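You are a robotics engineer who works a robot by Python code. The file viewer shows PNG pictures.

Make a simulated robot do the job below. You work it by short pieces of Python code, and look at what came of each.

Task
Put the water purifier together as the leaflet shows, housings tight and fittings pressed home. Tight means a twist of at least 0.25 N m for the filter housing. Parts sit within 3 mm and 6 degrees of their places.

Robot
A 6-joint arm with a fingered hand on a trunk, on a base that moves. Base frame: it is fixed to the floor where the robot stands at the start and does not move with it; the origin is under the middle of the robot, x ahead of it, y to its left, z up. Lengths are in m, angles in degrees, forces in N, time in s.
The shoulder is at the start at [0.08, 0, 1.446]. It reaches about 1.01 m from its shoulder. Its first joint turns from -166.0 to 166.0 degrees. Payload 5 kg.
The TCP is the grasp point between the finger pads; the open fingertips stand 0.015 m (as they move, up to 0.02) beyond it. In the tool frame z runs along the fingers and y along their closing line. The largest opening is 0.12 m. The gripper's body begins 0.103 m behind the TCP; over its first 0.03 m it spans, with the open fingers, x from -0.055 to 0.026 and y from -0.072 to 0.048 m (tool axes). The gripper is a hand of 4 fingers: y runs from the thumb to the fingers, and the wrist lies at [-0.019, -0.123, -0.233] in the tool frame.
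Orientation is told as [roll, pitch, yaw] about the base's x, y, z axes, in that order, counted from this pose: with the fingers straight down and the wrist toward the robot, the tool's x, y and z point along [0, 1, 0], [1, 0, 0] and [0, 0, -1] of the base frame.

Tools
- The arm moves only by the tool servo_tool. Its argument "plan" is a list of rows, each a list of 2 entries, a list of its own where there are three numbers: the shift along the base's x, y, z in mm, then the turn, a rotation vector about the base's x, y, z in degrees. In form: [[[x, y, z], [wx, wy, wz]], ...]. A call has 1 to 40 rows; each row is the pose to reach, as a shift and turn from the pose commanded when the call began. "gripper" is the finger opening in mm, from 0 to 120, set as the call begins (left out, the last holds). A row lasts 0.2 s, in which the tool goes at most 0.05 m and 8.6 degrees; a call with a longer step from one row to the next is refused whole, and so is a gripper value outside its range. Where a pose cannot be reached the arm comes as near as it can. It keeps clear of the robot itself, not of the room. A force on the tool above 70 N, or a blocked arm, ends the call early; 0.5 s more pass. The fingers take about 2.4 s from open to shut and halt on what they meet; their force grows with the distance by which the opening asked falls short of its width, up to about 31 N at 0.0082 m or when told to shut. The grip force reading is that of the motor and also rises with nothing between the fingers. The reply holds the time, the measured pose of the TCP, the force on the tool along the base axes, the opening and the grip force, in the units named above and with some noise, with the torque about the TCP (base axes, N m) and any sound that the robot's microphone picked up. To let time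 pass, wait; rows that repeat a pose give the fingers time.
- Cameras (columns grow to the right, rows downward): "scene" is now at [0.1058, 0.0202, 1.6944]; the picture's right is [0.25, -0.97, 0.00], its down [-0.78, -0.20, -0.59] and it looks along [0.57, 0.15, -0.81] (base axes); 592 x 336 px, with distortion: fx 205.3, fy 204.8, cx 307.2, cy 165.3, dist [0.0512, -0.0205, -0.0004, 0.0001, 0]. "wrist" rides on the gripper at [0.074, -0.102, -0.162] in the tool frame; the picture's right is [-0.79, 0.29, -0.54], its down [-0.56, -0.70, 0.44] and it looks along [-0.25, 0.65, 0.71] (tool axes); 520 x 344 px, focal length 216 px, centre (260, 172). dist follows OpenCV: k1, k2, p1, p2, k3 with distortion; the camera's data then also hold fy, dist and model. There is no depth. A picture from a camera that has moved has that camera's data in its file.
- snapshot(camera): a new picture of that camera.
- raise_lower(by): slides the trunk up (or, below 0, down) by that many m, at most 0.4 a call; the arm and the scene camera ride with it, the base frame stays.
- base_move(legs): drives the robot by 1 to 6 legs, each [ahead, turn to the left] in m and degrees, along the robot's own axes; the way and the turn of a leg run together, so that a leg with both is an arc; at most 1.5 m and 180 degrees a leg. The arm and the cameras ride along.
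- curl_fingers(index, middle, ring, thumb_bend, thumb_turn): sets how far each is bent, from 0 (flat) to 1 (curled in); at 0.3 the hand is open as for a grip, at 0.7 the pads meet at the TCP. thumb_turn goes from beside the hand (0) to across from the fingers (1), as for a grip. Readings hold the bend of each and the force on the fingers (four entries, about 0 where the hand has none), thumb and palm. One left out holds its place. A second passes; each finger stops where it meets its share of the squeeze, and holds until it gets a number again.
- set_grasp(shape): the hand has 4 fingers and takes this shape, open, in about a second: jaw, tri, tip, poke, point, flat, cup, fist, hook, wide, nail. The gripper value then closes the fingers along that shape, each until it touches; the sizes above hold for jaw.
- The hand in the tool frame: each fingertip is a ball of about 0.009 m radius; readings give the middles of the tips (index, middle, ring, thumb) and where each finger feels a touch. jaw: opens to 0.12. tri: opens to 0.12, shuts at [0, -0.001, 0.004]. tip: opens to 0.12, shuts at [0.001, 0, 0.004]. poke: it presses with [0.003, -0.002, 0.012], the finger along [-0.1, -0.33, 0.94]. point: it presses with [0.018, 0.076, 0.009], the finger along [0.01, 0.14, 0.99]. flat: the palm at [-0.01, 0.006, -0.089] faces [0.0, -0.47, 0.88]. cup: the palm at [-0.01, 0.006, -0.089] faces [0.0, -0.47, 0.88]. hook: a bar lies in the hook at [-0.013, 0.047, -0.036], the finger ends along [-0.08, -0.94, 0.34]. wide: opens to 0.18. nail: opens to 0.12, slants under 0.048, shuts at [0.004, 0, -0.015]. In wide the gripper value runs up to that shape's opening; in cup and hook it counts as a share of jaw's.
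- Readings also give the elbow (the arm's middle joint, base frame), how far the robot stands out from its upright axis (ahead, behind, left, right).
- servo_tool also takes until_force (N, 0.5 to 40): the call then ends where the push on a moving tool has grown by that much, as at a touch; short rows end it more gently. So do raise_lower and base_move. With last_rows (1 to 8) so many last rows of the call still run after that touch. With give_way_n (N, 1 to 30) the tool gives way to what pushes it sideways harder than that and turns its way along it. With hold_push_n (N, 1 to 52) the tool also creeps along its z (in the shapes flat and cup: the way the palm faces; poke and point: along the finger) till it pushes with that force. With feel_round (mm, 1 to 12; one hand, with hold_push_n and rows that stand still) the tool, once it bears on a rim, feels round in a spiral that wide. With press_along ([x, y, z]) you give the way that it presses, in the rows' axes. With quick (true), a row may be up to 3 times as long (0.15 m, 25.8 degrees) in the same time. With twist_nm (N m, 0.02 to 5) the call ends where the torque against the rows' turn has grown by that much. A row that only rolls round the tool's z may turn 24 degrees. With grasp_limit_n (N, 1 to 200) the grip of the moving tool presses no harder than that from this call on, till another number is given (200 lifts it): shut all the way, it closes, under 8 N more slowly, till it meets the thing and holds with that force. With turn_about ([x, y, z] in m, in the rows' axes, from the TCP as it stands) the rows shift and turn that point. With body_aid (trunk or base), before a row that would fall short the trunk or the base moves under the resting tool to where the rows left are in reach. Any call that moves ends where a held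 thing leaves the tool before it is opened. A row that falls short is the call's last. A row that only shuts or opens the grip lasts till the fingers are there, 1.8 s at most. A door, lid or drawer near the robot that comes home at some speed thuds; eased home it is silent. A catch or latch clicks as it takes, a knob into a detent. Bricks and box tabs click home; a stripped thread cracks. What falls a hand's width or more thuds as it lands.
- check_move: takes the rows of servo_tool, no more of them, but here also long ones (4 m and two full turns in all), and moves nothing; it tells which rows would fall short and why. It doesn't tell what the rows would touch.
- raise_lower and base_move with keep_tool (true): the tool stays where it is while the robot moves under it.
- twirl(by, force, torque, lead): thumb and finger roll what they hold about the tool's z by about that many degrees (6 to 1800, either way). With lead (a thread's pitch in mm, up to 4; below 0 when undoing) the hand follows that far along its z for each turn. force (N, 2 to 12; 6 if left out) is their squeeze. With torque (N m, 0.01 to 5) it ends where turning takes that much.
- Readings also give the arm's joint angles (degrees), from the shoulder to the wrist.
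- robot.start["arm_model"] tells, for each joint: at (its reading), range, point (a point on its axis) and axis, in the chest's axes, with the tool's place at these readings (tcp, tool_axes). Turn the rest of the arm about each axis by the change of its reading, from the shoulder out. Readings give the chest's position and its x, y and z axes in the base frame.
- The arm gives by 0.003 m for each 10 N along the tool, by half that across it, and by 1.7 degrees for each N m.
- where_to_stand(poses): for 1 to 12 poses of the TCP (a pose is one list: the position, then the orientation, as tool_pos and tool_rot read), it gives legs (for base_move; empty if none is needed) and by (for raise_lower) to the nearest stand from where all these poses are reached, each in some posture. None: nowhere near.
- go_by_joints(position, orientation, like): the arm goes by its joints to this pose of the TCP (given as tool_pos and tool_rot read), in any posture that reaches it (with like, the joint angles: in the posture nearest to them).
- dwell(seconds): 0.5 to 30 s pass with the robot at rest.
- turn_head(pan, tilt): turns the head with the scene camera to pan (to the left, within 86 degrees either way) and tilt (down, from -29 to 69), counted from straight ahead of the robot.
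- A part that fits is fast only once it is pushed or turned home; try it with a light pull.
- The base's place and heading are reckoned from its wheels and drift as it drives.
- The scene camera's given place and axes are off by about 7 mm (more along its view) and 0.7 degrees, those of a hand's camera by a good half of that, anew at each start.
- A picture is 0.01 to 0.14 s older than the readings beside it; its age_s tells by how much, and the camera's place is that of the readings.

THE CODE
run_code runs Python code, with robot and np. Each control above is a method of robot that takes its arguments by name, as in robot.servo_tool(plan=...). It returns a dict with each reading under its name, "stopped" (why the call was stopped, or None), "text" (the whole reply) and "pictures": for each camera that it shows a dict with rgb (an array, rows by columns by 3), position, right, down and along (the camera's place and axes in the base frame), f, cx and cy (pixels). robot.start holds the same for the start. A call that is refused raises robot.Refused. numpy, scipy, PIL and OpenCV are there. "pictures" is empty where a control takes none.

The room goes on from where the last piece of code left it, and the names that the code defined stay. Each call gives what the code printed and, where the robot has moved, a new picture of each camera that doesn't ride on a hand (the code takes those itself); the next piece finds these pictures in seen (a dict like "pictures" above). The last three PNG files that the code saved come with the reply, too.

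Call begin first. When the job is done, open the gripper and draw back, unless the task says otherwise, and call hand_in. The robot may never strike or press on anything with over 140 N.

Request:
begin()

```text
The code runs in /workdir/runs/start0.
clock: 0.0
tool_pos: [0.4532, 0.5526, 1.1455]
tool_rot: [0.0, -0.1, 0.0]
ft_force: [-0.6, 0.5, -1.5]
torque: [-0.01, 0.0, 0.04]
width: 0.1196
grip_force: 0.1
shape: jaw
bend: [0.3, 0.3, 0.3, 0.3, 0.97]
finger forces: [0.0, 0.0, 0.0, 0.1, 0.0, 0.1]
fingertips: [[0.0076, 0.0678, 0.0037], [-0.0141, 0.0686, 0.0053], [-0.0366, 0.0694, -0.0001], [0.0005, -0.069, 0.0023]]
joint angles: [-64.9, 44.0, 0.0, 88.0, -35.4, -110.1, 45.8]
elbow: [0.2119, 0.282, 1.1797]
trunk travel left (down, up): [-0.725, 0.115]
robot x, y, heading: [-0.0017, -0.0011, -0.0]
stands out: [0.545, 0.296, 0.644, 0.338]
chest position: [-0.0001, -0.0008, 1.4471]
chest axes: [[1.0, 0.0, -0.0001], [0.0, 1.0, -0.0002], [0.0001, 0.0002, 1.0]]
head pan, tilt: [14.7, 53.7]
at 0 s; pictures: scene
```

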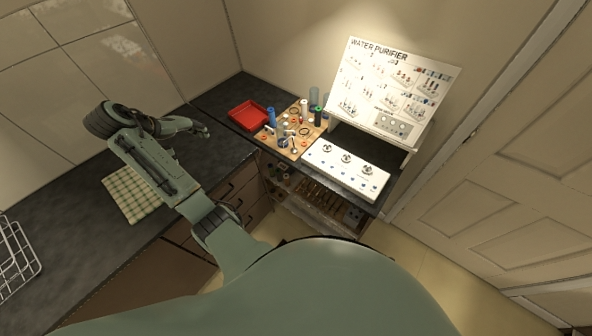

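```python
import json
from PIL import Image
s=robot.start
for k,v in s.items():
    if k!='pictures': print(k, v)
for k,p in s['pictures'].items():
    print(k,{a:(b if a!='rgb' else b.shape) for a,b in p.items()})
r=robot.snapshot(camera='wrist')
print(r.keys())
p=r['pictures']['wrist']
print({a:(b if a!='rgb' else b.shape) for a,b in p.items()})
Image.fromarray(p['rgb']).resize((1040,688),Image.LANCZOS).save('w.png')
im=Image.fromarray(s['pictures']['scene']['rgb'])
im.crop((200,20,480,240)).resize((1400,1100),Image.LANCZOS).save('s.png')
```

```text
stopped None
text clock: 0.0
tool_pos: [0.4532, 0.5526, 1.1455]
tool_rot: [0.0, -0.1, 0.0]
ft_force: [-0.6, 0.5, -1.5]
torque: [-0.01, 0.0, 0.04]
width: 0.1196
grip_force: 0.1
shape: jaw
bend: [0.3, 0.3, 0.3, 0.3, 0.97]
finger forces: [0.0, 0.0, 0.0, 0.1, 0.0, 0.1]
fingertips: [[0.0076, 0.0678, 0.0037], [-0.0141, 0.0686, 0.0053], [-0.0366, 0.0694, -0.0001], [0.0005, -0.069, 0.0023]]
joint angles: [-64.9, 44.0, 0.0, 88.0, -35.4, -110.1, 45.8]
elbow: [0.2119, 0.282, 1.1797]
trunk travel left (down, up): [-0.725, 0.115]
robot x, y, heading: [-0.0017, -0.0011, -0.0]
stands out: [0.545, 0.296, 0.644, 0.338]
chest position: [-0.0001, -0.0008, 1.4471]
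chest axes: [[1.0, 0.0, -0.0001], [0.0, 1.0, -0.0002], [0.0001, 0.0002, 1.0]]
head pan, tilt: [14.7, 53.7]
clock 0.0
tool_pos [0.4532, 0.5526, 1.1455]
tool_rot [0.0, -0.1, 0.0]
ft_force [-0.6, 0.5, -1.5]
torque [-0.01, 0.0, 0.04]
width 0.1196
grip_force 0.1
shape jaw
bend [0.3, 0.3, 0.3, 0.3, 0.97]
finger forces [0.0, 0.0, 0.0, 0.1, 0.0, 0.1]
fingertips [[0.0076, 0.0678, 0.0037], [-0.0141, 0.0686, 0.0053], [-0.0366, 0.0694, -0.0001], [0.0005, -0.069, 0.0023]]
joint angles [-64.9, 44.0, 0.0, 88.0, -35.4, -110.1, 45.8]
elbow [0.2119, 0.282, 1.1797]
trunk travel left (down, up) [-0.725, 0.115]
robot x, y, heading [-0.0017, -0.0011, -0.0]
stands out [0.545, 0.296, 0.644, 0.338]
chest position [-0.0001, -0.0008, 1.4471]
chest axes [[1.0, 0.0, -0.0001], [0.0, 1.0, -0.0002], [0.0001, 0.0002, 1.0]]
head pan, tilt [14.7, 53.7]
arm_model {'at': [-64.87, 43.95, 0.0, 88.02, -35.44, -110.14, 45.81], 'range': [[-164.0, 164.0], [-66.0, 124.0], [0.0, 0.0], [2.0, 147.0], [-164.0, 164.0], [-115.0, 115.0], [-172.0, 172.0]], 'point': [[0.0799, -0.0003, 0.1051], [0.0799, -0.0003, 0.0001], [0.1159, 0.0765, -0.0878], [0.2117, 0.2808, -0.2661], [0.2571, 0.3775, -0.2221], [0.33, 0.533, -0.0675], [0.3721, 0.533, -0.1234]], 'axis': [[0.0001, 0.0002, -1.0], [0.9054, -0.4246, 0.0], [0.0, 0.0, 0.0], [0.9054, -0.4246, 0.0], [0.3156, 0.6729, 0.669], [0.5729, -0.6972, 0.4309], [0.6014, 0.0004, -0.7989]], 'slides': [False, False, False, False, False, False, False], 'tcp': [0.4528, 0.5525, -0.3005], 'tool_axes': [[-0.0001, 1.0, 0.0005], [1.0, 0.0001, -0.0005], [-0.0005, 0.0005, -1.0]]}
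scene {'position': array([0.1058, 0.0202, 1.6944]), 'right': array([ 2.536e-01, -9.673e-01,  2.000e-04]), 'down': array([-0.7798, -0.2046, -0.5917]), 'along': array([ 0.5723,  0.1499, -0.8062]), 'f': 205.3, 'cx': 307.2, 'cy': 165.3, 'fy': 204.8, 'dist': array([ 0.0512, -0.0205, -0.0004,  0.0001,  0.    ]), 'model': 'radial', 'age_s': 0.019, 'rgb': (336, 592, 3)}
wrist {'position': array([0.3516, 0.6271, 1.3057]), 'right': array([ 0.2878, -0.7892,  0.5425]), 'down': array([-0.7006, -0.5597, -0.4426]), 'along': array([ 0.6529, -0.2527, -0.7141]), 'f': 215.8, 'cx': 260.0, 'cy': 172.0, 'age_s': 0.034, 'rgb': (344, 520, 3)}
dict_keys(['stopped', 'text', 'taken', 'pictures'])
{'position': array([0.3516, 0.6271, 1.3057]), 'right': array([ 0.2878, -0.7892,  0.5425]), 'down': array([-0.7006, -0.5597, -0.4426]), 'along': array([ 0.6529, -0.2527, -0.7141]), 'f': 215.8, 'cx': 260.0, 'cy': 172.0, 'age_s': 0.034, 'rgb': (344, 520, 3)}
at 0 s; pictures: w.png, s.png
```

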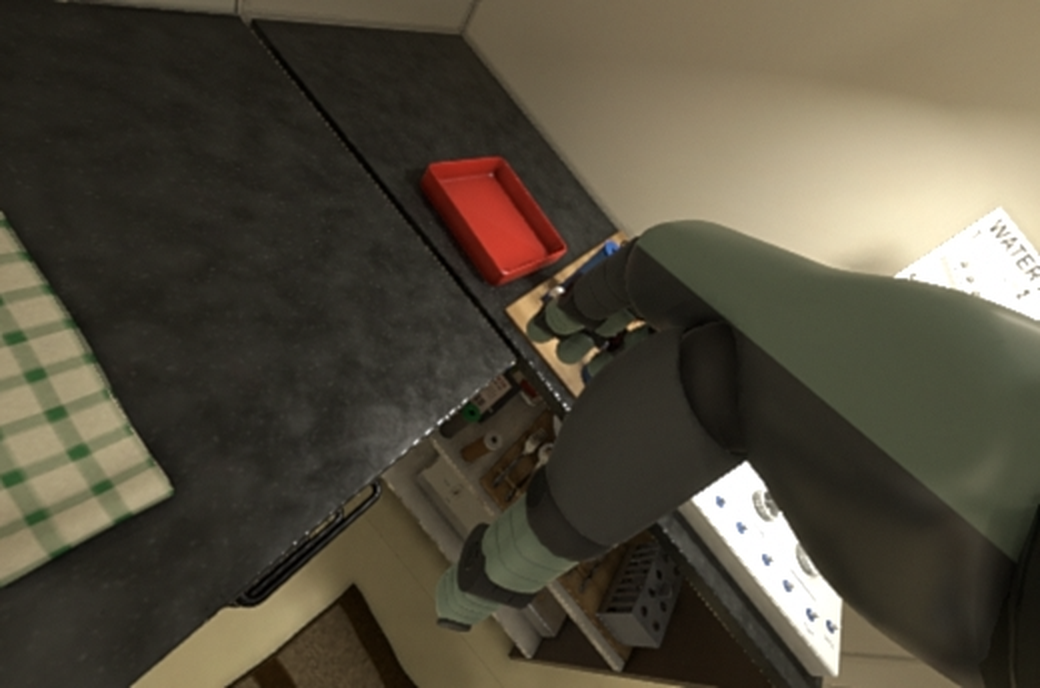

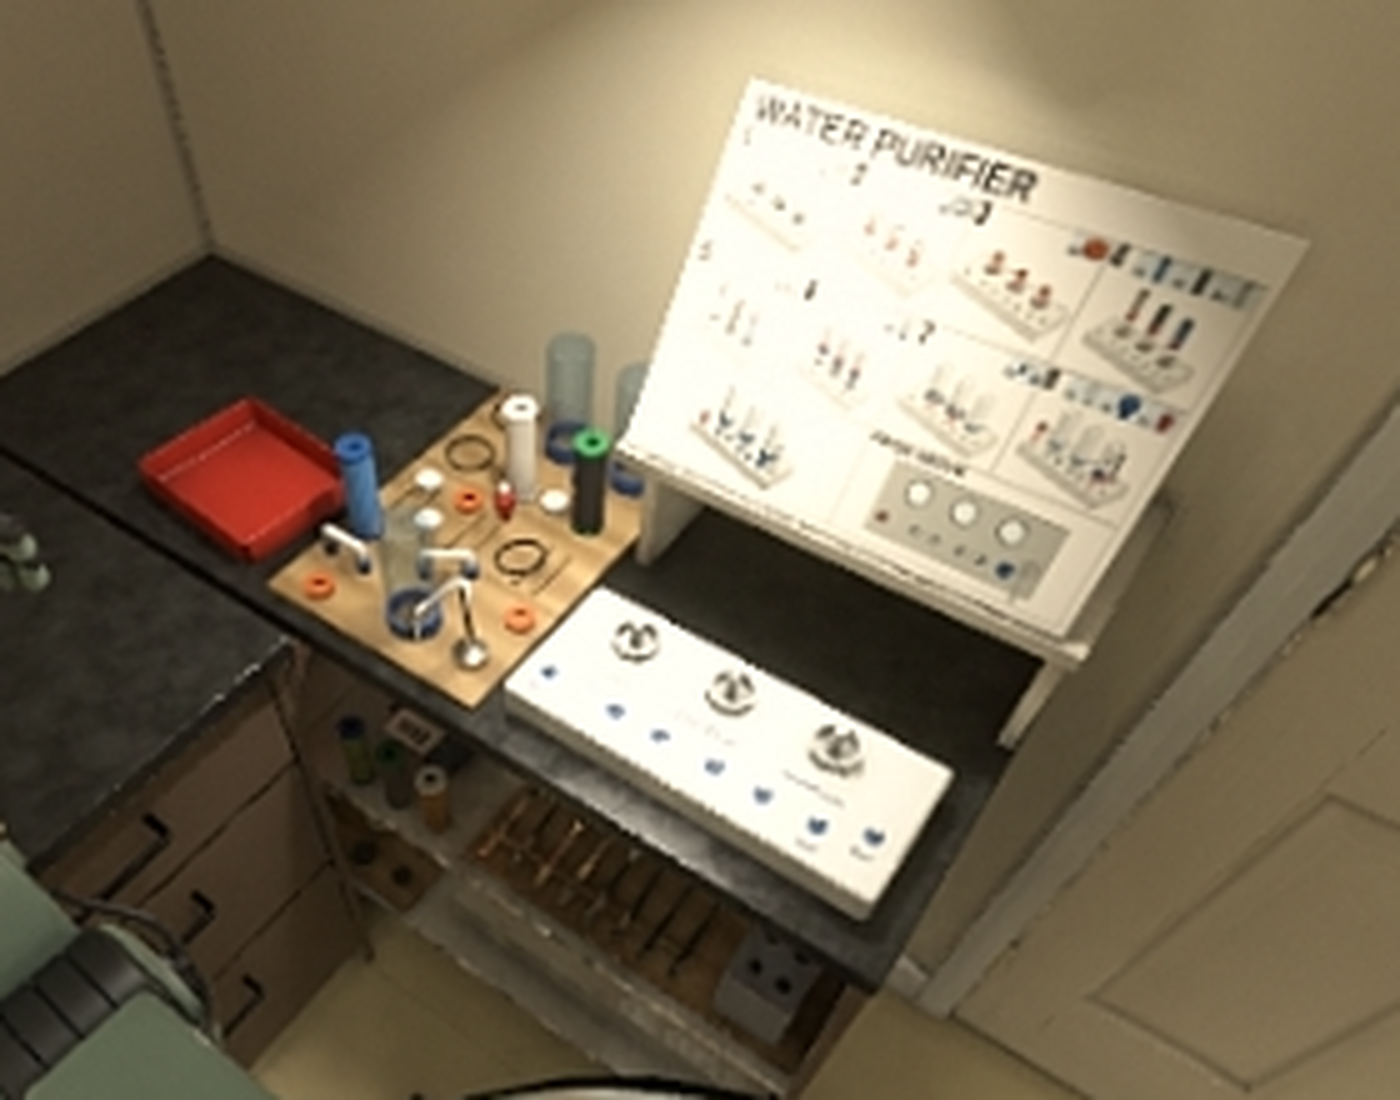

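```python
import cv2, time, pickle, os
from scipy.spatial.transform import Rotation as Rot
np.set_printoptions(precision=4,suppress=True,linewidth=160)
R0=np.array([[0,1,0],[1,0,0],[0,0,-1]],float).T
def rpy2R(rpy): return Rot.from_euler('xyz',rpy,degrees=True).as_matrix()@R0
def R2rpy(R): return Rot.from_matrix(R@R0.T).as_euler('xyz',degrees=True)
def Kof(p): return np.array([[p['f'],0,p['cx']],[0,p.get('fy',p['f']),p['cy']],[0,0,1.]])
def camR(p): return np.array([p['right'],p['down'],p['along']],float).T
def ray(p,u,v):
    d=np.array(p.get('dist',np.zeros(5)),float)
    xy=cv2.undistortPoints(np.array([[[u,v]]],float),Kof(p),d)[0,0]
    r=camR(p)@np.array([xy[0],xy[1],1.]); return r/np.linalg.norm(r)
def onz(p,u,v,z):
    r=ray(p,u,v); o=np.array(p['position']); return o+r*(z-o[2])/r[2]
def proj(p,X):
    X=np.atleast_2d(np.array(X,float)); c=(X-np.array(p['position']))@camR(p)
    d=np.array(p.get('dist',np.zeros(5)),float)
    uv,_=cv2.projectPoints(c,np.zeros(3),np.zeros(3),Kof(p),d); return uv[:,0,:]
def tri(obs):
    A=np.zeros((3,3));b=np.zeros(3)
    for p,u,v in obs:
        r=ray(p,u,v);M=np.eye(3)-np.outer(r,r);A+=M;b+=M@np.array(p['position'])
    X=np.linalg.solve(A,b)
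    return X,[np.round(proj(p,X)[0]-[u,v],1) for p,u,v in obs]
S0=s['pictures']['scene'];W0=p
def sp(x,y): return (200+(x+.5)/5-.5,20+(y+.5)/5-.5)
def wp(x,y): return ((x+.5)/2-.5,(y+.5)/2-.5)
print(tri([(S0,*sp(270,582)),(W0,*wp(506,309))]))
print(tri([(S0,*sp(210,255)),(W0,*wp(462,35))]))
print(tri([(S0,*sp(868,905)),(W0,*wp(838,672))]))
print(tri([(S0,*sp(752,78)),(W0,*wp(1002,208))]))
for n,q in dict(b1=(270,582),b2=(475,706),b3=(505,385),m1=(505,700),m2=(865,920),t=(875,995),t2=(210,255),t3=(290,640)).items(): print(n,onz(S0,*sp(*q),0.87))
```

```text
(array([0.8075, 0.5121, 0.8629]), [array([-0. ,  1.3]), array([ 1.1, -2.1])])
(array([1.4292, 0.8748, 0.8543]), [array([0.2, 0.4]), array([ 0.1, -0.7])])
(array([ 0.5574, -0.1487,  0.9046]), [array([-0. ,  0.2]), array([ 0. , -0.2])])
(array([1.032 , 0.0852, 1.3263]), [array([0.2, 1. ]), array([ 1. , -1.3])])
b1 [0.8108 0.5117 0.87  ]
b2 [0.7022 0.2424 0.87  ]
b3 [1.2218 0.3574 0.87  ]
m1 [0.7174 0.2151 0.87  ]
m2 [ 0.5626 -0.1546  0.87  ]
t [ 0.4957 -0.1672  0.87  ]
t2 [1.4086 0.8622 0.87  ]
t3 [0.7371 0.4573 0.87  ]
at 0 s; pictures: none, as the robot has not moved
```

```python
last={}
def upd(r):
    global last
    if 'tool_pos' in r: last=r
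    return r
upd(s)
def pose(): return np.array(last['tool_pos'],float), rpy2R(last['tool_rot'])
P,R=pose()
CP=R.T@(W0['position']-P); CR=R.T@camR(W0)
print(CP,CR)
pics={}
def snap(cam='wrist',name=None,save=None,scale=2):
    p=robot.snapshot(camera=cam)['pictures'][cam]
    p['tool']=pose()
    if name: pics[name]=p
    if save:
        h,w=p['rgb'].shape[:2]
        Image.fromarray(p['rgb']).resize((w*scale,h*scale),Image.LANCZOS).save(save)
    return p
def brief(r):
    print('t',r['clock'],'pos',r['tool_pos'],'rot',r['tool_rot'],'F',r['ft_force'],'T',r['torque'],'w',r['width'],'g',r['grip_force'],'stop',r['stopped'])
ims=[]
for sh in ['flat','fist','tip','nail']:
    r=upd(robot.set_grasp(shape=sh)); brief(r)
    ims.append(snap()['rgb'])
print(r['text'])
Image.fromarray(np.vstack([np.hstack(ims[:2]),np.hstack(ims[2:])])).save('a.png')
for q in [(752,78),(1310,243)]: print(onz(S0,*sp(*q),1.326))
for q in [(620,445),(1085,650)]: print(onz(S0,*sp(*q),1.05),onz(S0,*sp(*q),1.0))
```

```text
[ 0.0745 -0.1013 -0.1604] [[-0.7892 -0.5597 -0.2527]
 [ 0.2887 -0.7014  0.6517]
 [-0.542   0.4414  0.7152]]
t 0.9 pos [0.4532, 0.5526, 1.1457] rot [0.0, -0.1, 0.0] F [-0.2, 0.2, 0.5] T [0.04, 0.0, -0.01] w 0.0001 g 0.0 stop None
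t 1.8 pos [0.4529, 0.5526, 1.1458] rot [0.0, -0.1, 0.0] F [0.8, 0.4, 0.4] T [0.01, -0.03, -0.04] w 0.0001 g 0.1 stop None
t 2.7 pos [0.4532, 0.5525, 1.1454] rot [0.0, -0.1, 0.0] F [-0.5, 0.3, -0.4] T [0.02, -0.02, -0.02] w 0.1116 g 0.1 stop None
t 3.9 pos [0.4531, 0.5526, 1.1456] rot [0.0, -0.1, 0.0] F [0.1, -0.4, -0.6] T [0.02, 0.03, 0.01] w 0.1117 g 0.1 stop None
clock: 3.9
tool_pos: [0.4531, 0.5526, 1.1456]
tool_rot: [0.0, -0.1, 0.0]
ft_force: [0.1, -0.4, -0.6]
torque: [0.02, 0.03, 0.01]
width: 0.1117
grip_force: 0.1
shape: nail
bend: [0.32, 0.93, 0.95, 0.3, 0.97]
finger forces: [0.1, 0.1, 0.0, 0.0, 0.1, 0.0]
fingertips: [[0.0009, 0.0632, 0.0042], [-0.0104, -0.0038, -0.0551], [-0.0325, -0.0075, -0.0651], [-0.0001, -0.0703, 0.0011]]
joint angles: [-64.9, 44.0, 0.0, 88.0, -35.4, -110.1, 45.8]
elbow: [0.2119, 0.282, 1.1797]
trunk travel left (down, up): [-0.725, 0.115]
robot x, y, heading: [-0.0017, -0.0011, -0.0]
stands out: [0.528, 0.296, 0.644, 0.338]
chest position: [-0.0002, -0.0008, 1.4471]
chest axes: [[1.0, 0.0, 0.0], [0.0, 1.0, -0.0002], [0.0, 0.0002, 1.0]]
head pan, tilt: [14.7, 53.7]
[1.0411 0.0872 1.326 ]
[ 0.878  -0.3003  1.326 ]
[0.9149 0.1498 1.05  ] [0.9776 0.1599 1.    ]
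[ 0.7529 -0.2705  1.05  ] [ 0.8032 -0.293   1.    ]
at 4 s; pictures: scene, a.png
```

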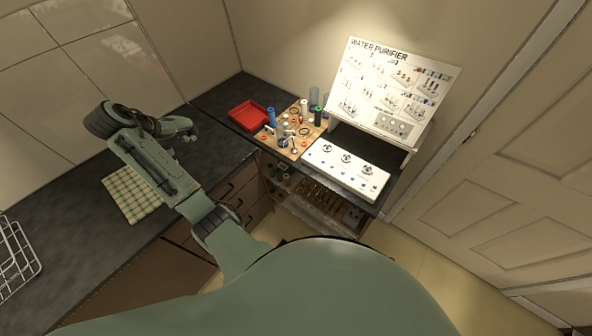

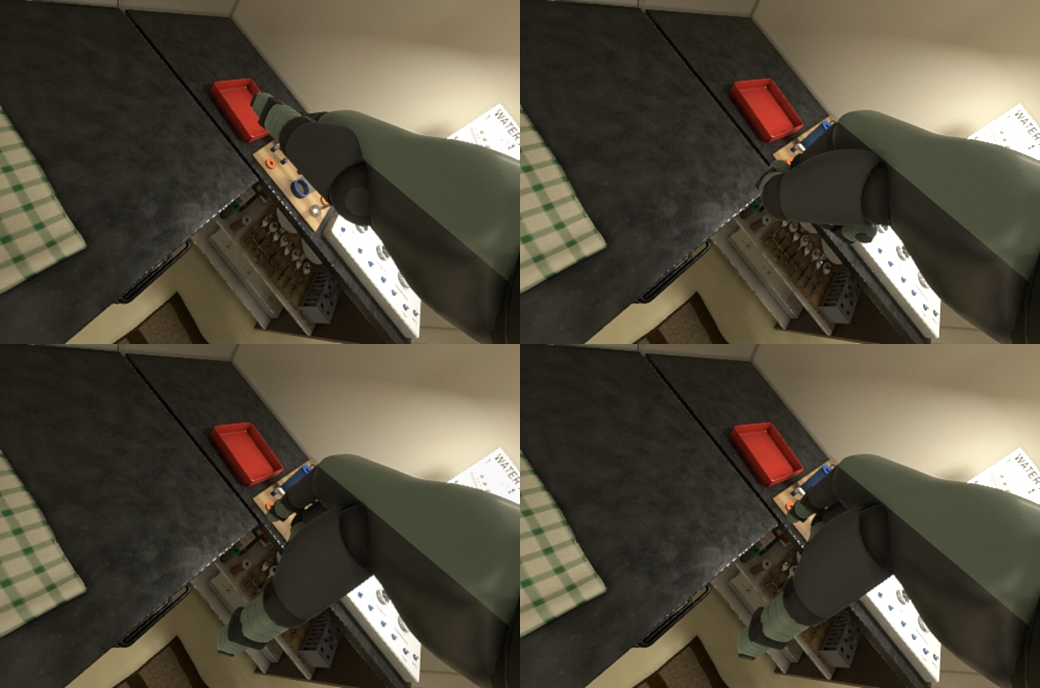

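```python
TH=np.radians(-22.6)
def rows_to(P1,R1,P0=None,R0_=None,step=0.04,ang=7.0,hold=0):
    if P0 is None: P0,R0_=pose()
    d=np.array(P1)-P0; w=Rot.from_matrix(R1@R0_.T).as_rotvec(degrees=True)
    n=int(max(1,np.ceil(np.linalg.norm(d)/step),np.ceil(np.linalg.norm(w)/ang)))
    rows=[[list(map(float,d*1000*(i+1)/n)),list(map(float,w*(i+1)/n))] for i in range(n)]
    return rows+[rows[-1]]*hold
def chk(P1,R1):
    rows=rows_to(P1,R1)[:40]
    r=robot.check_move(plan=rows); return r['text']
def move(P1,R1=None,step=0.04,ang=7.0,hold=0,quiet=False,**kw):
    if R1 is None: R1=pose()[1]
    while True:
        rows=rows_to(P1,R1,step=step,ang=ang,hold=hold)
        r=upd(robot.servo_tool(plan=rows[:40],**kw))
        if len(rows)<=40 or r['stopped']: break
    if not quiet or r['stopped']: brief(r)
    return r
def campose(P,R): return P+R@CP, R@CR
def fakecam(P,R):
    c,Rc=campose(P,R); return dict(position=c,right=Rc[:,0],down=Rc[:,1],along=Rc[:,2],f=215.8,cx=260.,cy=172.)
upd(robot.set_grasp(shape='fist'))
LC=np.array([[1.041,0.087,1.326],[0.878,-0.300,1.326],[0.70,-0.245,1.09],[0.865,0.142,1.09]])
for yaw in [-22,-40,-55]:
  for pitch in [0,15]:
    Rt=rpy2R([0,pitch,yaw]); c=np.array([0.66,0.02,1.39]); Pt=c-Rt@CP
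    print(yaw,pitch,Pt,proj(fakecam(Pt,Rt),LC).round().tolist())
    print(chk(Pt,Rt))
```

```text
-22 0 [ 0.726  -0.087   1.2296] [[155.0, -157.0], [419.0, 118.0], [295.0, 271.0], [36.0, 110.0]]
would fall short: row 4, 5, 6, 7, 8, 9, 10, 11, 12, 13, 14, 15, 16, 17, 18 (row 4: joint 5 at its end (1 is at the shoulder); short by 0.041 m and 1.0 degrees; another posture of the arm reaches the last pose; with body_aid the robot looks for a place from which the rows are in reach)
fingertips at the last pose, as now bent (base frame): [[0.724, -0.077, 1.296], [0.713, -0.095, 1.295], [0.702, -0.113, 1.296], [0.758, -0.073, 1.252]]
-22 15 [ 0.6843 -0.0702  1.2089] [[184.0, -347.0], [496.0, 70.0], [320.0, 226.0], [84.0, 56.0]]
would fall short: row 3, 4, 5, 6, 7, 8, 9, 10, 11, 12, 13, 14, 15, 16, 17 (row 3: joint 5 at its end (1 is at the shoulder); short by 0.036 m and 2.0 degrees; the last pose is in reach with the trunk moved by 0.1 m; with body_aid the robot looks for a place from which the rows are in reach)
fingertips at the last pose, as now bent (base frame): [[0.698, -0.067, 1.274], [0.688, -0.084, 1.274], [0.677, -0.102, 1.276], [0.721, -0.058, 1.224]]
-40 0 [ 0.6897 -0.1022  1.2296] [[-59.0, -334.0], [367.0, 53.0], [280.0, 222.0], [-68.0, 122.0]]
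would fall short: row 3, 4, 5, 6, 7, 8, 9, 10, 11, 12, 13, 14, 15, 16, 17, 18 (row 3: joint 5 at its end (1 is at the shoulder); short by 0.028 m and 2.0 degrees; the last pose is in reach with the trunk moved by 0.05 m; with body_aid the robot looks for a place from which the rows are in reach)
fingertips at the last pose, as now bent (base frame): [[0.69, -0.092, 1.296], [0.675, -0.106, 1.295], [0.659, -0.119, 1.296], [0.724, -0.098, 1.252]]
-40 15 [ 0.6553 -0.0733  1.2089] [[-116.0, -654.0], [444.0, -21.0], [309.0, 179.0], [4.0, 67.0]]
would fall short: row 2, 3, 4, 5, 6, 7, 8, 9, 10, 11, 12, 13, 14, 15, 16, 17 (row 2: joint 5 at its end (1 is at the shoulder); short by 0.01 m and 1.0 degrees; no clear posture reaches the last pose from here; it does with the tool turned by [2.0, -29.0, -6.0] degrees about the base axes; with body_aid the robot looks for a place from which the rows are in reach)
fingertips at the last pose, as now bent (base frame): [[0.669, -0.075, 1.274], [0.654, -0.088, 1.274], [0.638, -0.102, 1.276], [0.694, -0.073, 1.224]]
-55 0 [ 0.6571 -0.1057  1.2296] [[-633.0, -784.0], [318.0, -1.0], [260.0, 189.0], [-189.0, 155.0]]
would fall short: row 2, 3, 4, 5, 6, 7, 8, 9, 10, 11, 12, 13, 14, 15, 16, 17, 18 (row 2: joint 5 at its end (1 is at the shoulder); short by 0.007 m and 1.0 degrees; the last pose is in reach with the trunk moved by 0.1 m; with body_aid the robot looks for a place from which the rows are in reach)
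fingertips at the last pose, as now bent (base frame): [[0.66, -0.096, 1.296], [0.642, -0.105, 1.295], [0.623, -0.114, 1.296], [0.691, -0.111, 1.252]]
-55 15 [ 0.6313 -0.0689  1.2089] [[-1045.0, -1537.0], [390.0, -100.0], [293.0, 145.0], [-71.0, 95.0]]
would fall short: row 2, 3, 4, 5, 6, 7, 8, 9, 10, 11, 12, 13, 14, 15, 16, 17 (row 2: joint 5 at its end (1 is at the shoulder); short by 0.016 m and 2.0 degrees; no clear posture reaches the last pose from here; it does with the tool turned by [-6.0, -29.0, -6.0] degrees about the base axes; with body_aid the robot looks for a place from which the rows are in reach)
fingertips at the last pose, as now bent (base frame): [[0.645, -0.074, 1.274], [0.626, -0.083, 1.274], [0.607, -0.092, 1.276], [0.669, -0.078, 1.224]]
at 8 s; pictures: scene
```

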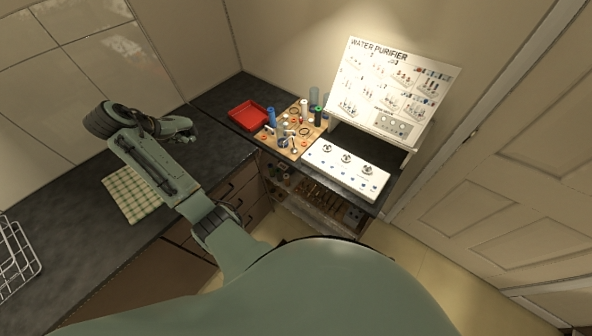

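```python
from scipy.optimize import least_squares
AM=s['arm_model']; Q0=np.array(AM['at']); AX=np.array(AM['axis'],float); PT=np.array(AM['point'],float); RG=np.array(AM['range'],float)
IDX=[0,1,3,4,5,6]
for i in IDX: AX[i]/=np.linalg.norm(AX[i])
TA=np.array(AM['tool_axes'],float).T
u_,_,vt_=np.linalg.svd(TA); TA=u_@vt_
def rodr(a,t):
    K=np.array([[0,-a[2],a[1]],[a[2],0,-a[0]],[-a[1],a[0],0]]); return np.eye(3)+np.sin(t)*K+(1-np.cos(t))*K@K
def fk(q):
    Rm=np.eye(3);t=np.zeros(3);pts={}
    for i in IDX:
        pts[i]=Rm@PT[i]+t
        Ri=rodr(AX[i],np.radians(q[i]-Q0[i])); ti=PT[i]-Ri@PT[i]
        t=Rm@ti+t;Rm=Rm@Ri
    return Rm@np.array(AM['tcp'])+t,Rm@TA,pts
def chest(): return np.array(last['chest position'],float),np.array(last['chest axes'],float).T
def ik(P1,R1,q0=None,ch=None,lim=True):
    c,C=ch if ch is not None else chest()
    Pc=C.T@(np.array(P1)-c);Rc=C.T@R1
    q0=np.array(last['joint angles'] if q0 is None else q0,float)
    def f(x):
        q=np.zeros(7);q[IDX]=x;p_,r_,_=fk(q)
        return np.r_[(p_-Pc)*1000,Rot.from_matrix(r_@Rc.T).as_rotvec(degrees=True)*3]
    lo,hi=RG[IDX,0],RG[IDX,1]
    x0=np.clip(q0[IDX],lo+.01,hi-.01)
    o=least_squares(f,x0,bounds=(lo,hi) if lim else (-np.inf,np.inf),max_nfev=60,xtol=1e-5,ftol=1e-6)
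    q=np.zeros(7);q[IDX]=o.x
    return q,np.linalg.norm(o.fun)
def mkchest(x,y,h,z): return np.array([x,y,z]),Rot.from_euler('z',h,degrees=True).as_matrix()
print(fk(Q0)[2])
for z in [1.447,1.55]:
  for yaw,pitch in [(-22,0),(-10,0),(-22,-15),(0,-15)]:
    Rt=rpy2R([0,pitch,yaw]); c=np.array([0.66,0.02,1.39]); Pt=c-Rt@CP
    print(z,yaw,pitch,Pt,ik(Pt,Rt,ch=mkchest(0,0,0,z),lim=False),proj(fakecam(Pt,Rt),LC).round().tolist())
```

```text
{0: array([ 0.0799, -0.0003,  0.1051]), 1: array([ 0.0799, -0.0003,  0.0001]), 3: array([ 0.2117,  0.2808, -0.2661]), 4: array([ 0.2571,  0.3775, -0.2221]), 5: array([ 0.33  ,  0.533 , -0.0675]), 6: array([ 0.3721,  0.533 , -0.1234])}
1.447 -22 0 [ 0.726  -0.087   1.2296] (array([   6.3813,   45.9095,    0.    ,  102.9551,  -10.1269, -112.5804,    8.6541]), np.float64(3.038300221802727e-13)) [[155.0, -157.0], [419.0, 118.0], [295.0, 271.0], [36.0, 110.0]]
1.447 -10 0 [ 0.7468 -0.071   1.2296] (array([   7.1909,   47.5497,    0.    ,   98.8474,   -1.8113, -109.4271,    1.6337]), np.float64(3.1149304556487326e-08)) [[231.0, -88.0], [454.0, 167.0], [300.0, 311.0], [88.0, 112.0]]
1.447 -22 -15 [ 0.7613 -0.1013  1.2613] (array([  5.8363,  43.542 ,   0.    , 106.692 , -12.8537, -99.1345,   8.0305]), np.float64(4.701178098432948e-13)) [[126.0, -54.0], [369.0, 158.0], [274.0, 327.0], [-35.0, 167.0]]
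1.447 0 -15 [ 0.7994 -0.0545  1.2613] (array([  7.7573,  46.5633,   0.    ,  99.1953,   6.1055, -93.9981,  -4.3774]), np.float64(3.4499377753745094e-08)) [[235.0, 31.0], [441.0, 242.0], [290.0, 432.0], [78.0, 171.0]]
1.55 -22 0 [ 0.726  -0.087   1.2296] (array([   6.3836,   35.4475,    0.    ,  101.4359,   -9.5098, -100.7731,   10.7816]), np.float64(1.5115856972875852e-13)) [[155.0, -157.0], [419.0, 118.0], [295.0, 271.0], [36.0, 110.0]]
1.55 -10 0 [ 0.7468 -0.071   1.2296] (array([  7.1932,  37.4707,   0.    ,  97.3249,  -1.7217, -97.831 ,   1.9994]), np.float64(1.15323476638572e-13)) [[231.0, -88.0], [454.0, 167.0], [300.0, 311.0], [88.0, 112.0]]
1.55 -22 -15 [ 0.7613 -0.1013  1.2613] (array([  5.8387,  32.8676,   0.    , 104.8287, -12.7034, -86.9047,  10.8007]), np.float64(4.4472940779913064e-13)) [[126.0, -54.0], [369.0, 158.0], [274.0, 327.0], [-35.0, 167.0]]
1.55 0 -15 [ 0.7994 -0.0545  1.2613] (array([  7.7596,  36.6219,   0.    ,  97.3325,   6.1497, -82.261 ,  -5.6375]), np.float64(3.3313604361987043e-08)) [[235.0, 31.0], [441.0, 242.0], [290.0, 432.0], [78.0, 171.0]]
at 8 s; pictures: none, as the robot has not moved
```

```python
r=upd(robot.raise_lower(by=0.1)); brief(r)
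Rt=rpy2R([0,-5,-15]); Pt=np.array([0.68,0.25,1.2])
t=chk(Pt,Rt); print(t)
if 'fall short' not in t.split('\n')[0] or 'no row' in t:
    move(Pt,Rt); snap(name='o1',save='a.png')
```

```text
t 9.6 pos [0.4539, 0.5535, 1.244] rot [0.0, 0.0, 0.0] F [0.0, 0.3, 0.8] T [0.0, -0.02, 0.01] w 0.0 g 0.0 stop None
every row is in reach
fingertips at the last pose, as now bent (base frame): [[0.67, 0.26, 1.268], [0.663, 0.241, 1.268], [0.653, 0.222, 1.275], [0.703, 0.269, 1.225]]
t 12.1 pos [0.6775, 0.2498, 1.2] rot [-0.1, -4.9, -14.7] F [-1.0, 0.4, 0.0] T [-0.06, 0.01, 0.03] w 0.0 g 0.1 stop None
at 12 s; pictures: scene, a.png
```

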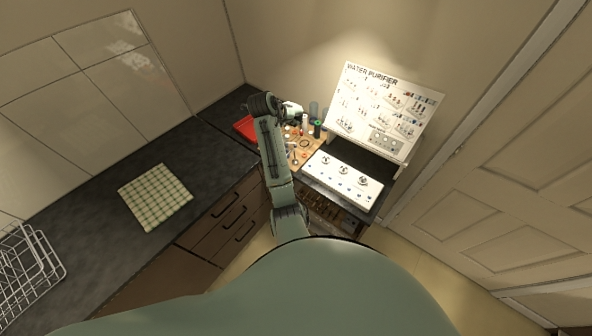

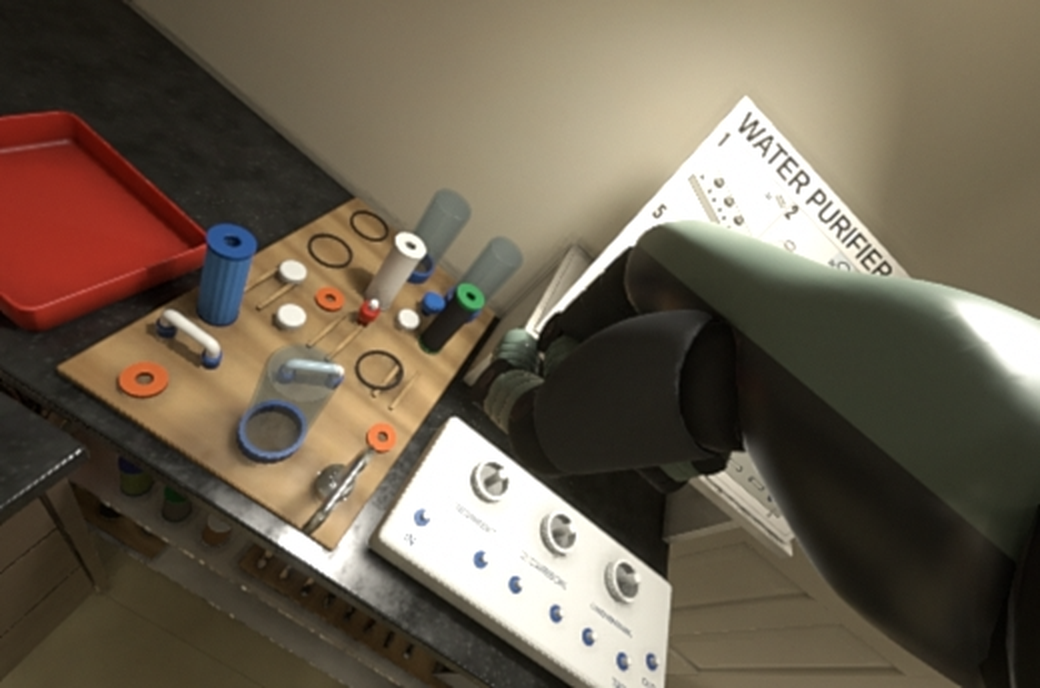

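```python
def go(Pt,Rt=None,**kw):
    if Rt is None: Rt=pose()[1]
    t=chk(Pt,Rt)
    if not t.startswith('every row'):
        print('NOT MOVED',t); raise RuntimeError('unreachable')
    return move(Pt,Rt,**kw)
Ln=np.cross(LC[3]-LC[0],LC[1]-LC[0]);Ln/=np.linalg.norm(Ln);print(Ln)
def ldist(X): return (np.array(X)-LC[0])@Ln
Rt=rpy2R([0,-5,-18]); c=np.array([0.64,-0.02,1.39]); Pt=c-Rt@CP
print(Pt,ldist(Pt),ldist(c))
go(Pt,Rt); snap(name='l1',save='a.png',scale=3)
```

```text
[-0.7275  0.3064  0.6139]
[ 0.7263 -0.1264  1.2391] 0.11021156544807599 0.2982215625435949
t 14.6 pos [0.7268, -0.1275, 1.2416] rot [0.0, -4.8, -18.2] F [0.2, -0.1, 0.0] T [0.03, -0.01, -0.01] w 0.0 g 0.1 stop None
at 15 s; pictures: scene, a.png
```

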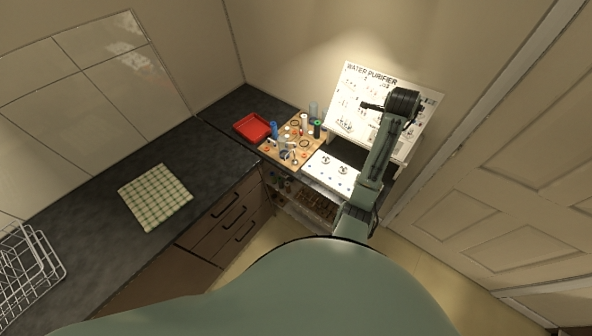

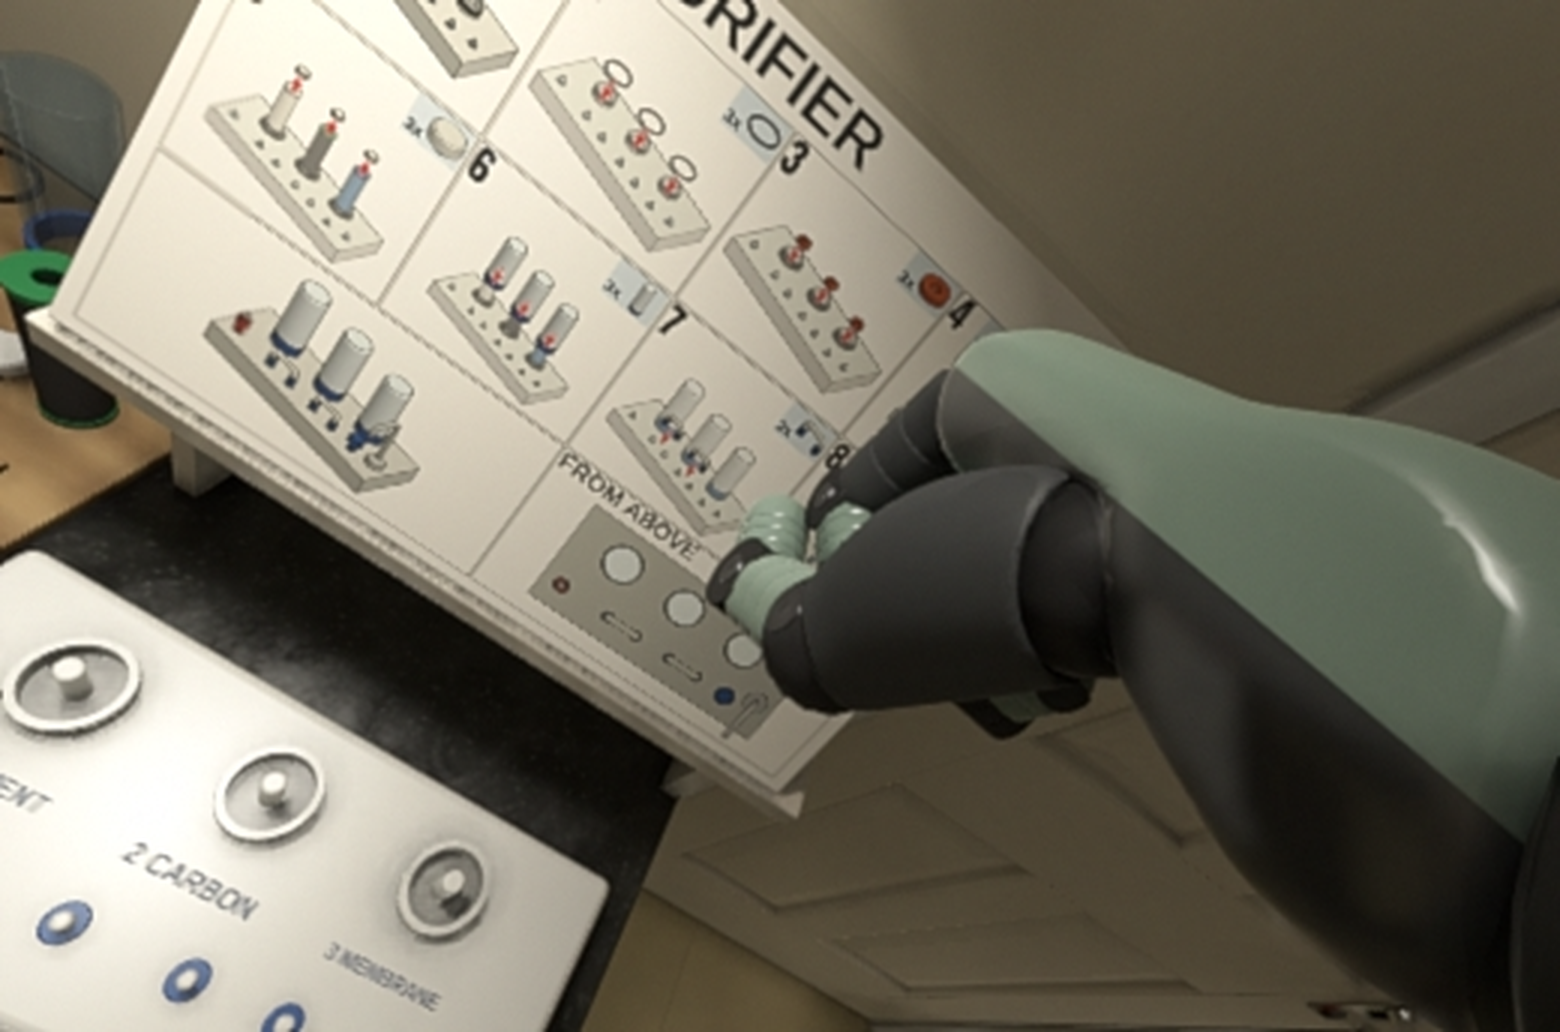

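```python
def rect(p,O,ex,ey,w,h,ppm):
    xs,ys=np.meshgrid(np.arange(int(w*ppm))/ppm,np.arange(int(h*ppm))/ppm)
    X=O+xs[...,None]*ex+ys[...,None]*ey
    c=(X.reshape(-1,3)-np.array(p['position']))@camR(p)
    x=c[:,0]/c[:,2];y=c[:,1]/c[:,2]
    d=p.get('dist')
    if d is not None:
        r2=x*x+y*y;k=1+d[0]*r2+d[1]*r2*r2
        x,y=x*k+2*d[2]*x*y+d[3]*(r2+2*x*x),y*k+d[2]*(r2+2*y*y)+2*d[3]*x*y
    u=(x*p['f']+p['cx']).reshape(xs.shape).astype(np.float32);v=(y*p.get('fy',p['f'])+p['cy']).reshape(xs.shape).astype(np.float32)
    return cv2.remap(p['rgb'],u,v,cv2.INTER_CUBIC)
lx=LC[1]-LC[0];lx/=np.linalg.norm(lx);ly=np.cross(lx,Ln); ly*=np.sign(ly@(LC[3]-LC[0]))
def leaf(p,fn): Image.fromarray(rect(p,LC[0]-0.02*lx-0.02*ly,lx,ly,0.46,0.34,3200)).save(fn)
Rt=rpy2R([0,-8,-18]); c=np.array([0.655,-0.17,1.37]); Pt=c-Rt@CP
print(Pt,ldist(Pt),ldist(c))
go(Pt,Rt); snap(name='l2'); leaf(pics['l2'],'a.png'); leaf(pics['l1'],'b.png')
```

```text
[ 0.7486 -0.2788  1.2253] 0.03879051157596966 0.22907070625290618
t 16.0 pos [0.7499, -0.2766, 1.2242] rot [0.2, -8.3, -17.9] F [0.3, 0.1, 0.2] T [-0.05, -0.03, 0.02] w 0.0 g 0.1 stop None
at 16 s; pictures: scene, a.png, b.png
```

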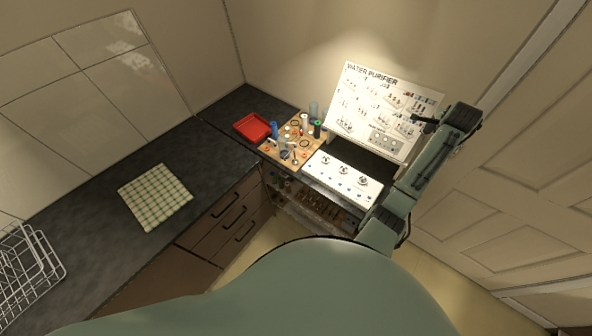

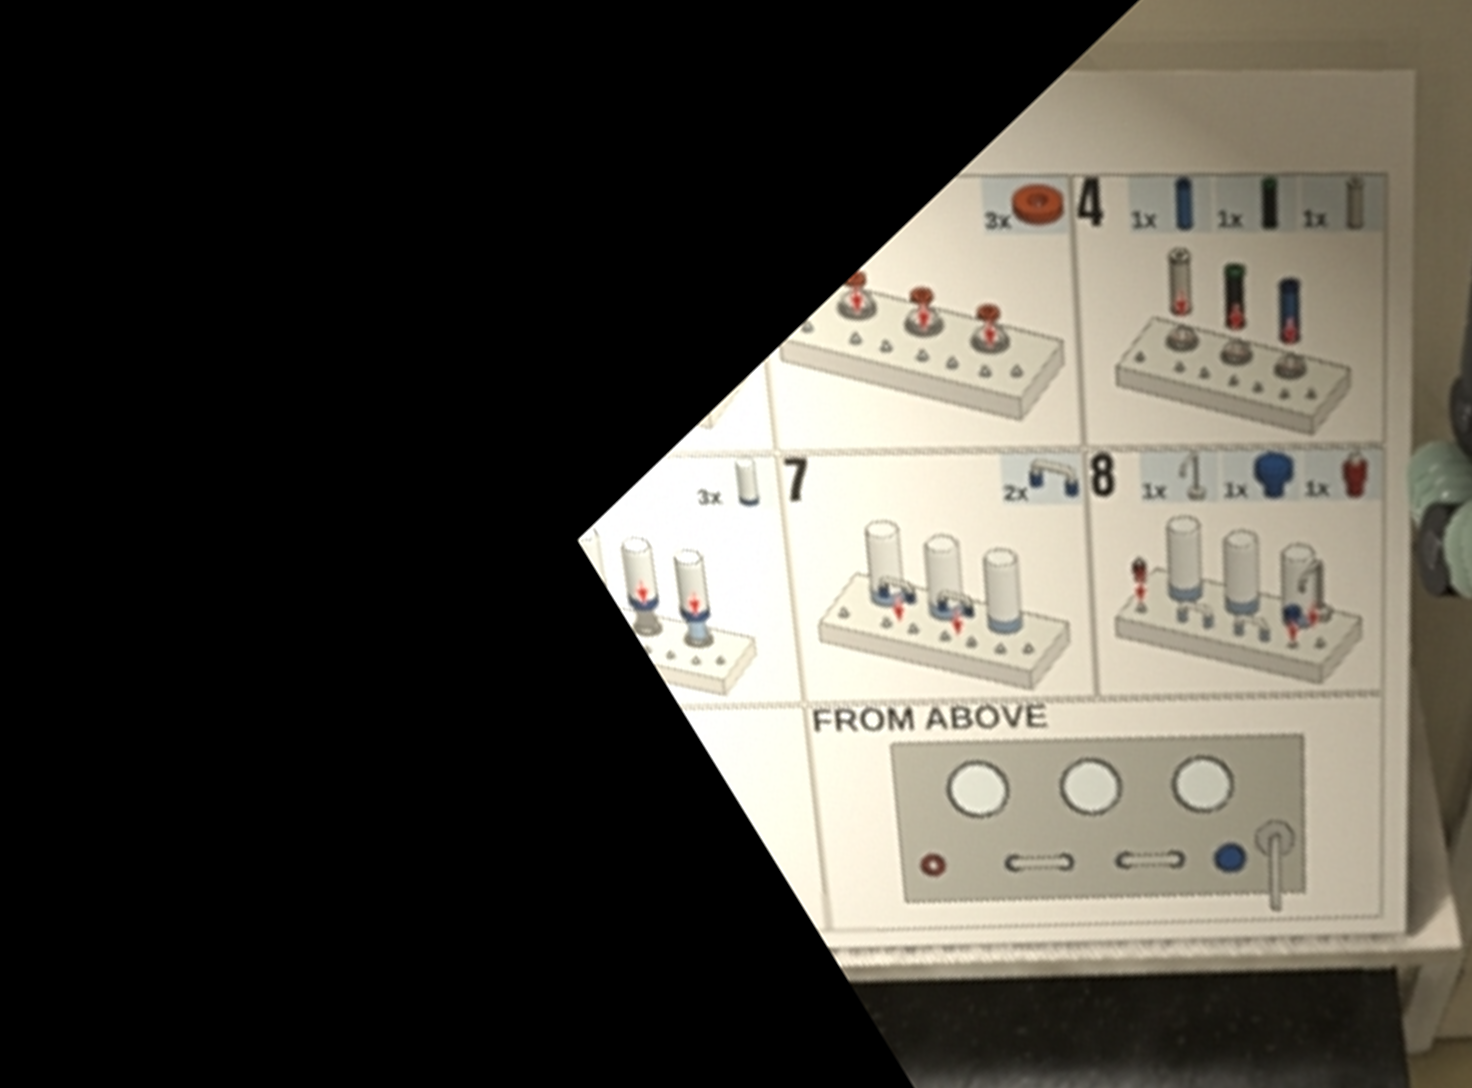

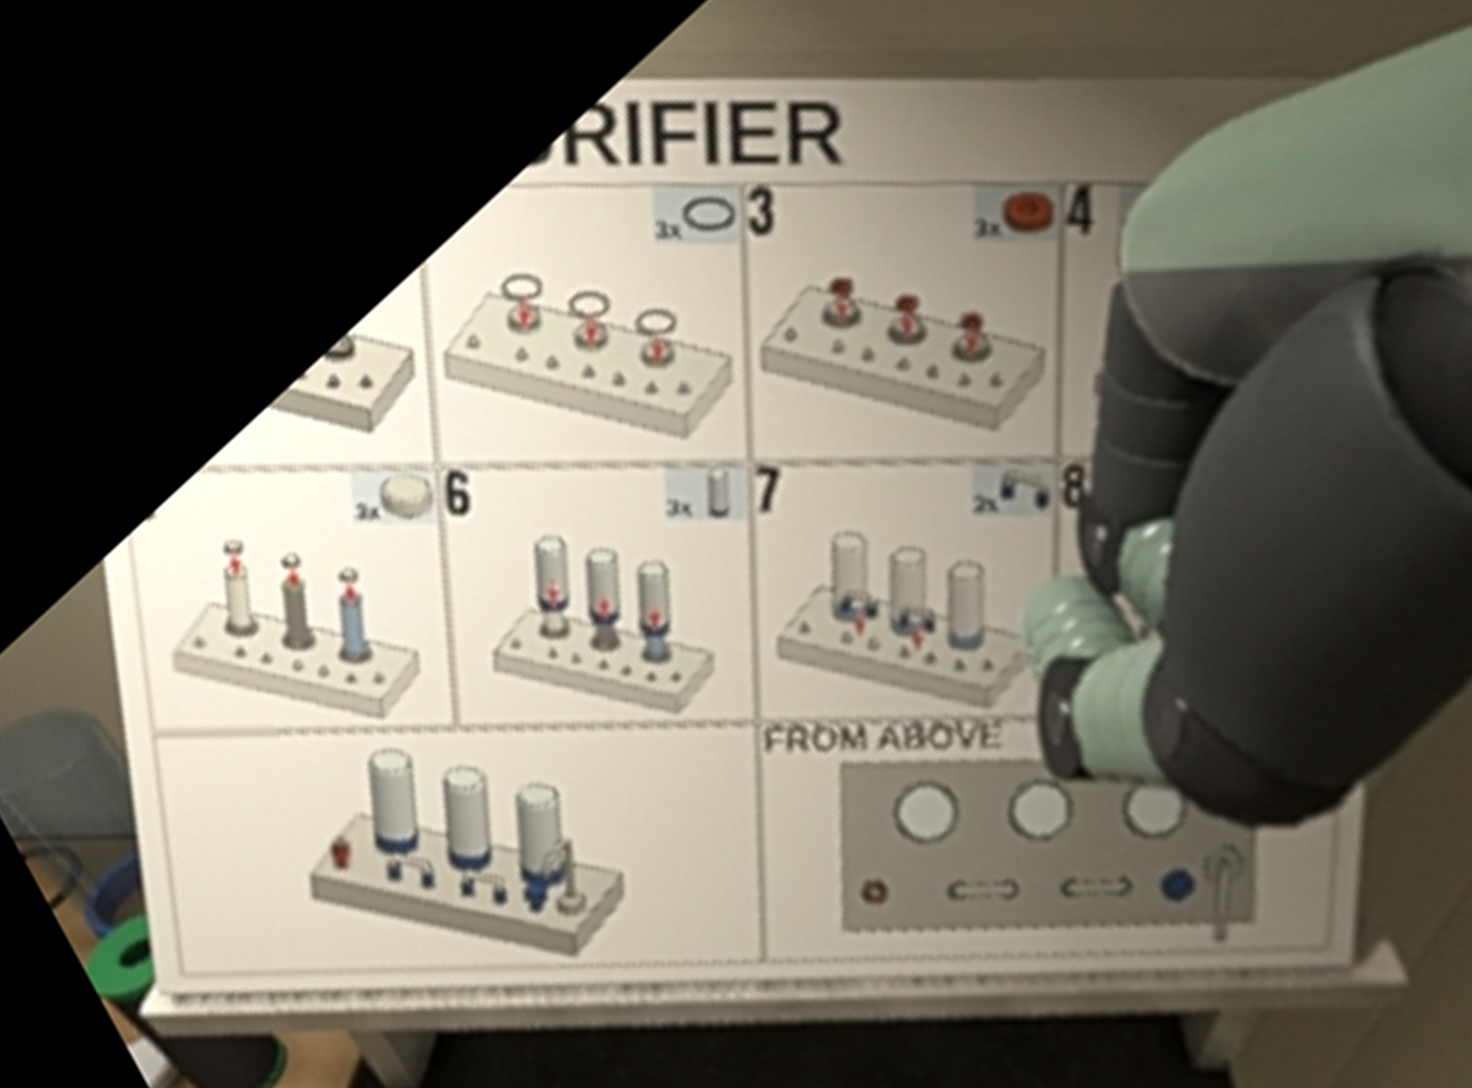

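```python
Rt=rpy2R([0,-10,-18])
go(np.array([0.71,-0.2,1.28]),Rt)
c=np.array([0.75,0.0,1.41]); Pt=c-Rt@CP
print(Pt,ldist(Pt),ldist(c))
go(Pt,Rt); snap(name='l3'); leaf(pics['l3'],'a.png')
```

```text
t 17.0 pos [0.7098, -0.2015, 1.28] rot [0.0, -10.1, -18.4] F [-1.0, 0.3, -0.2] T [-0.03, 0.01, -0.03] w 0.0 g 0.1 stop None
[ 0.8484 -0.1103  1.2697] 0.04509470144119064 0.23660649698753244
t 18.5 pos [0.8495, -0.1046, 1.27] rot [-0.3, -9.7, -17.8] F [-1.0, 0.8, -1.0] T [-0.05, -0.05, 0.02] w 0.0 g 0.0 stop None
at 18 s; pictures: scene, a.png
```

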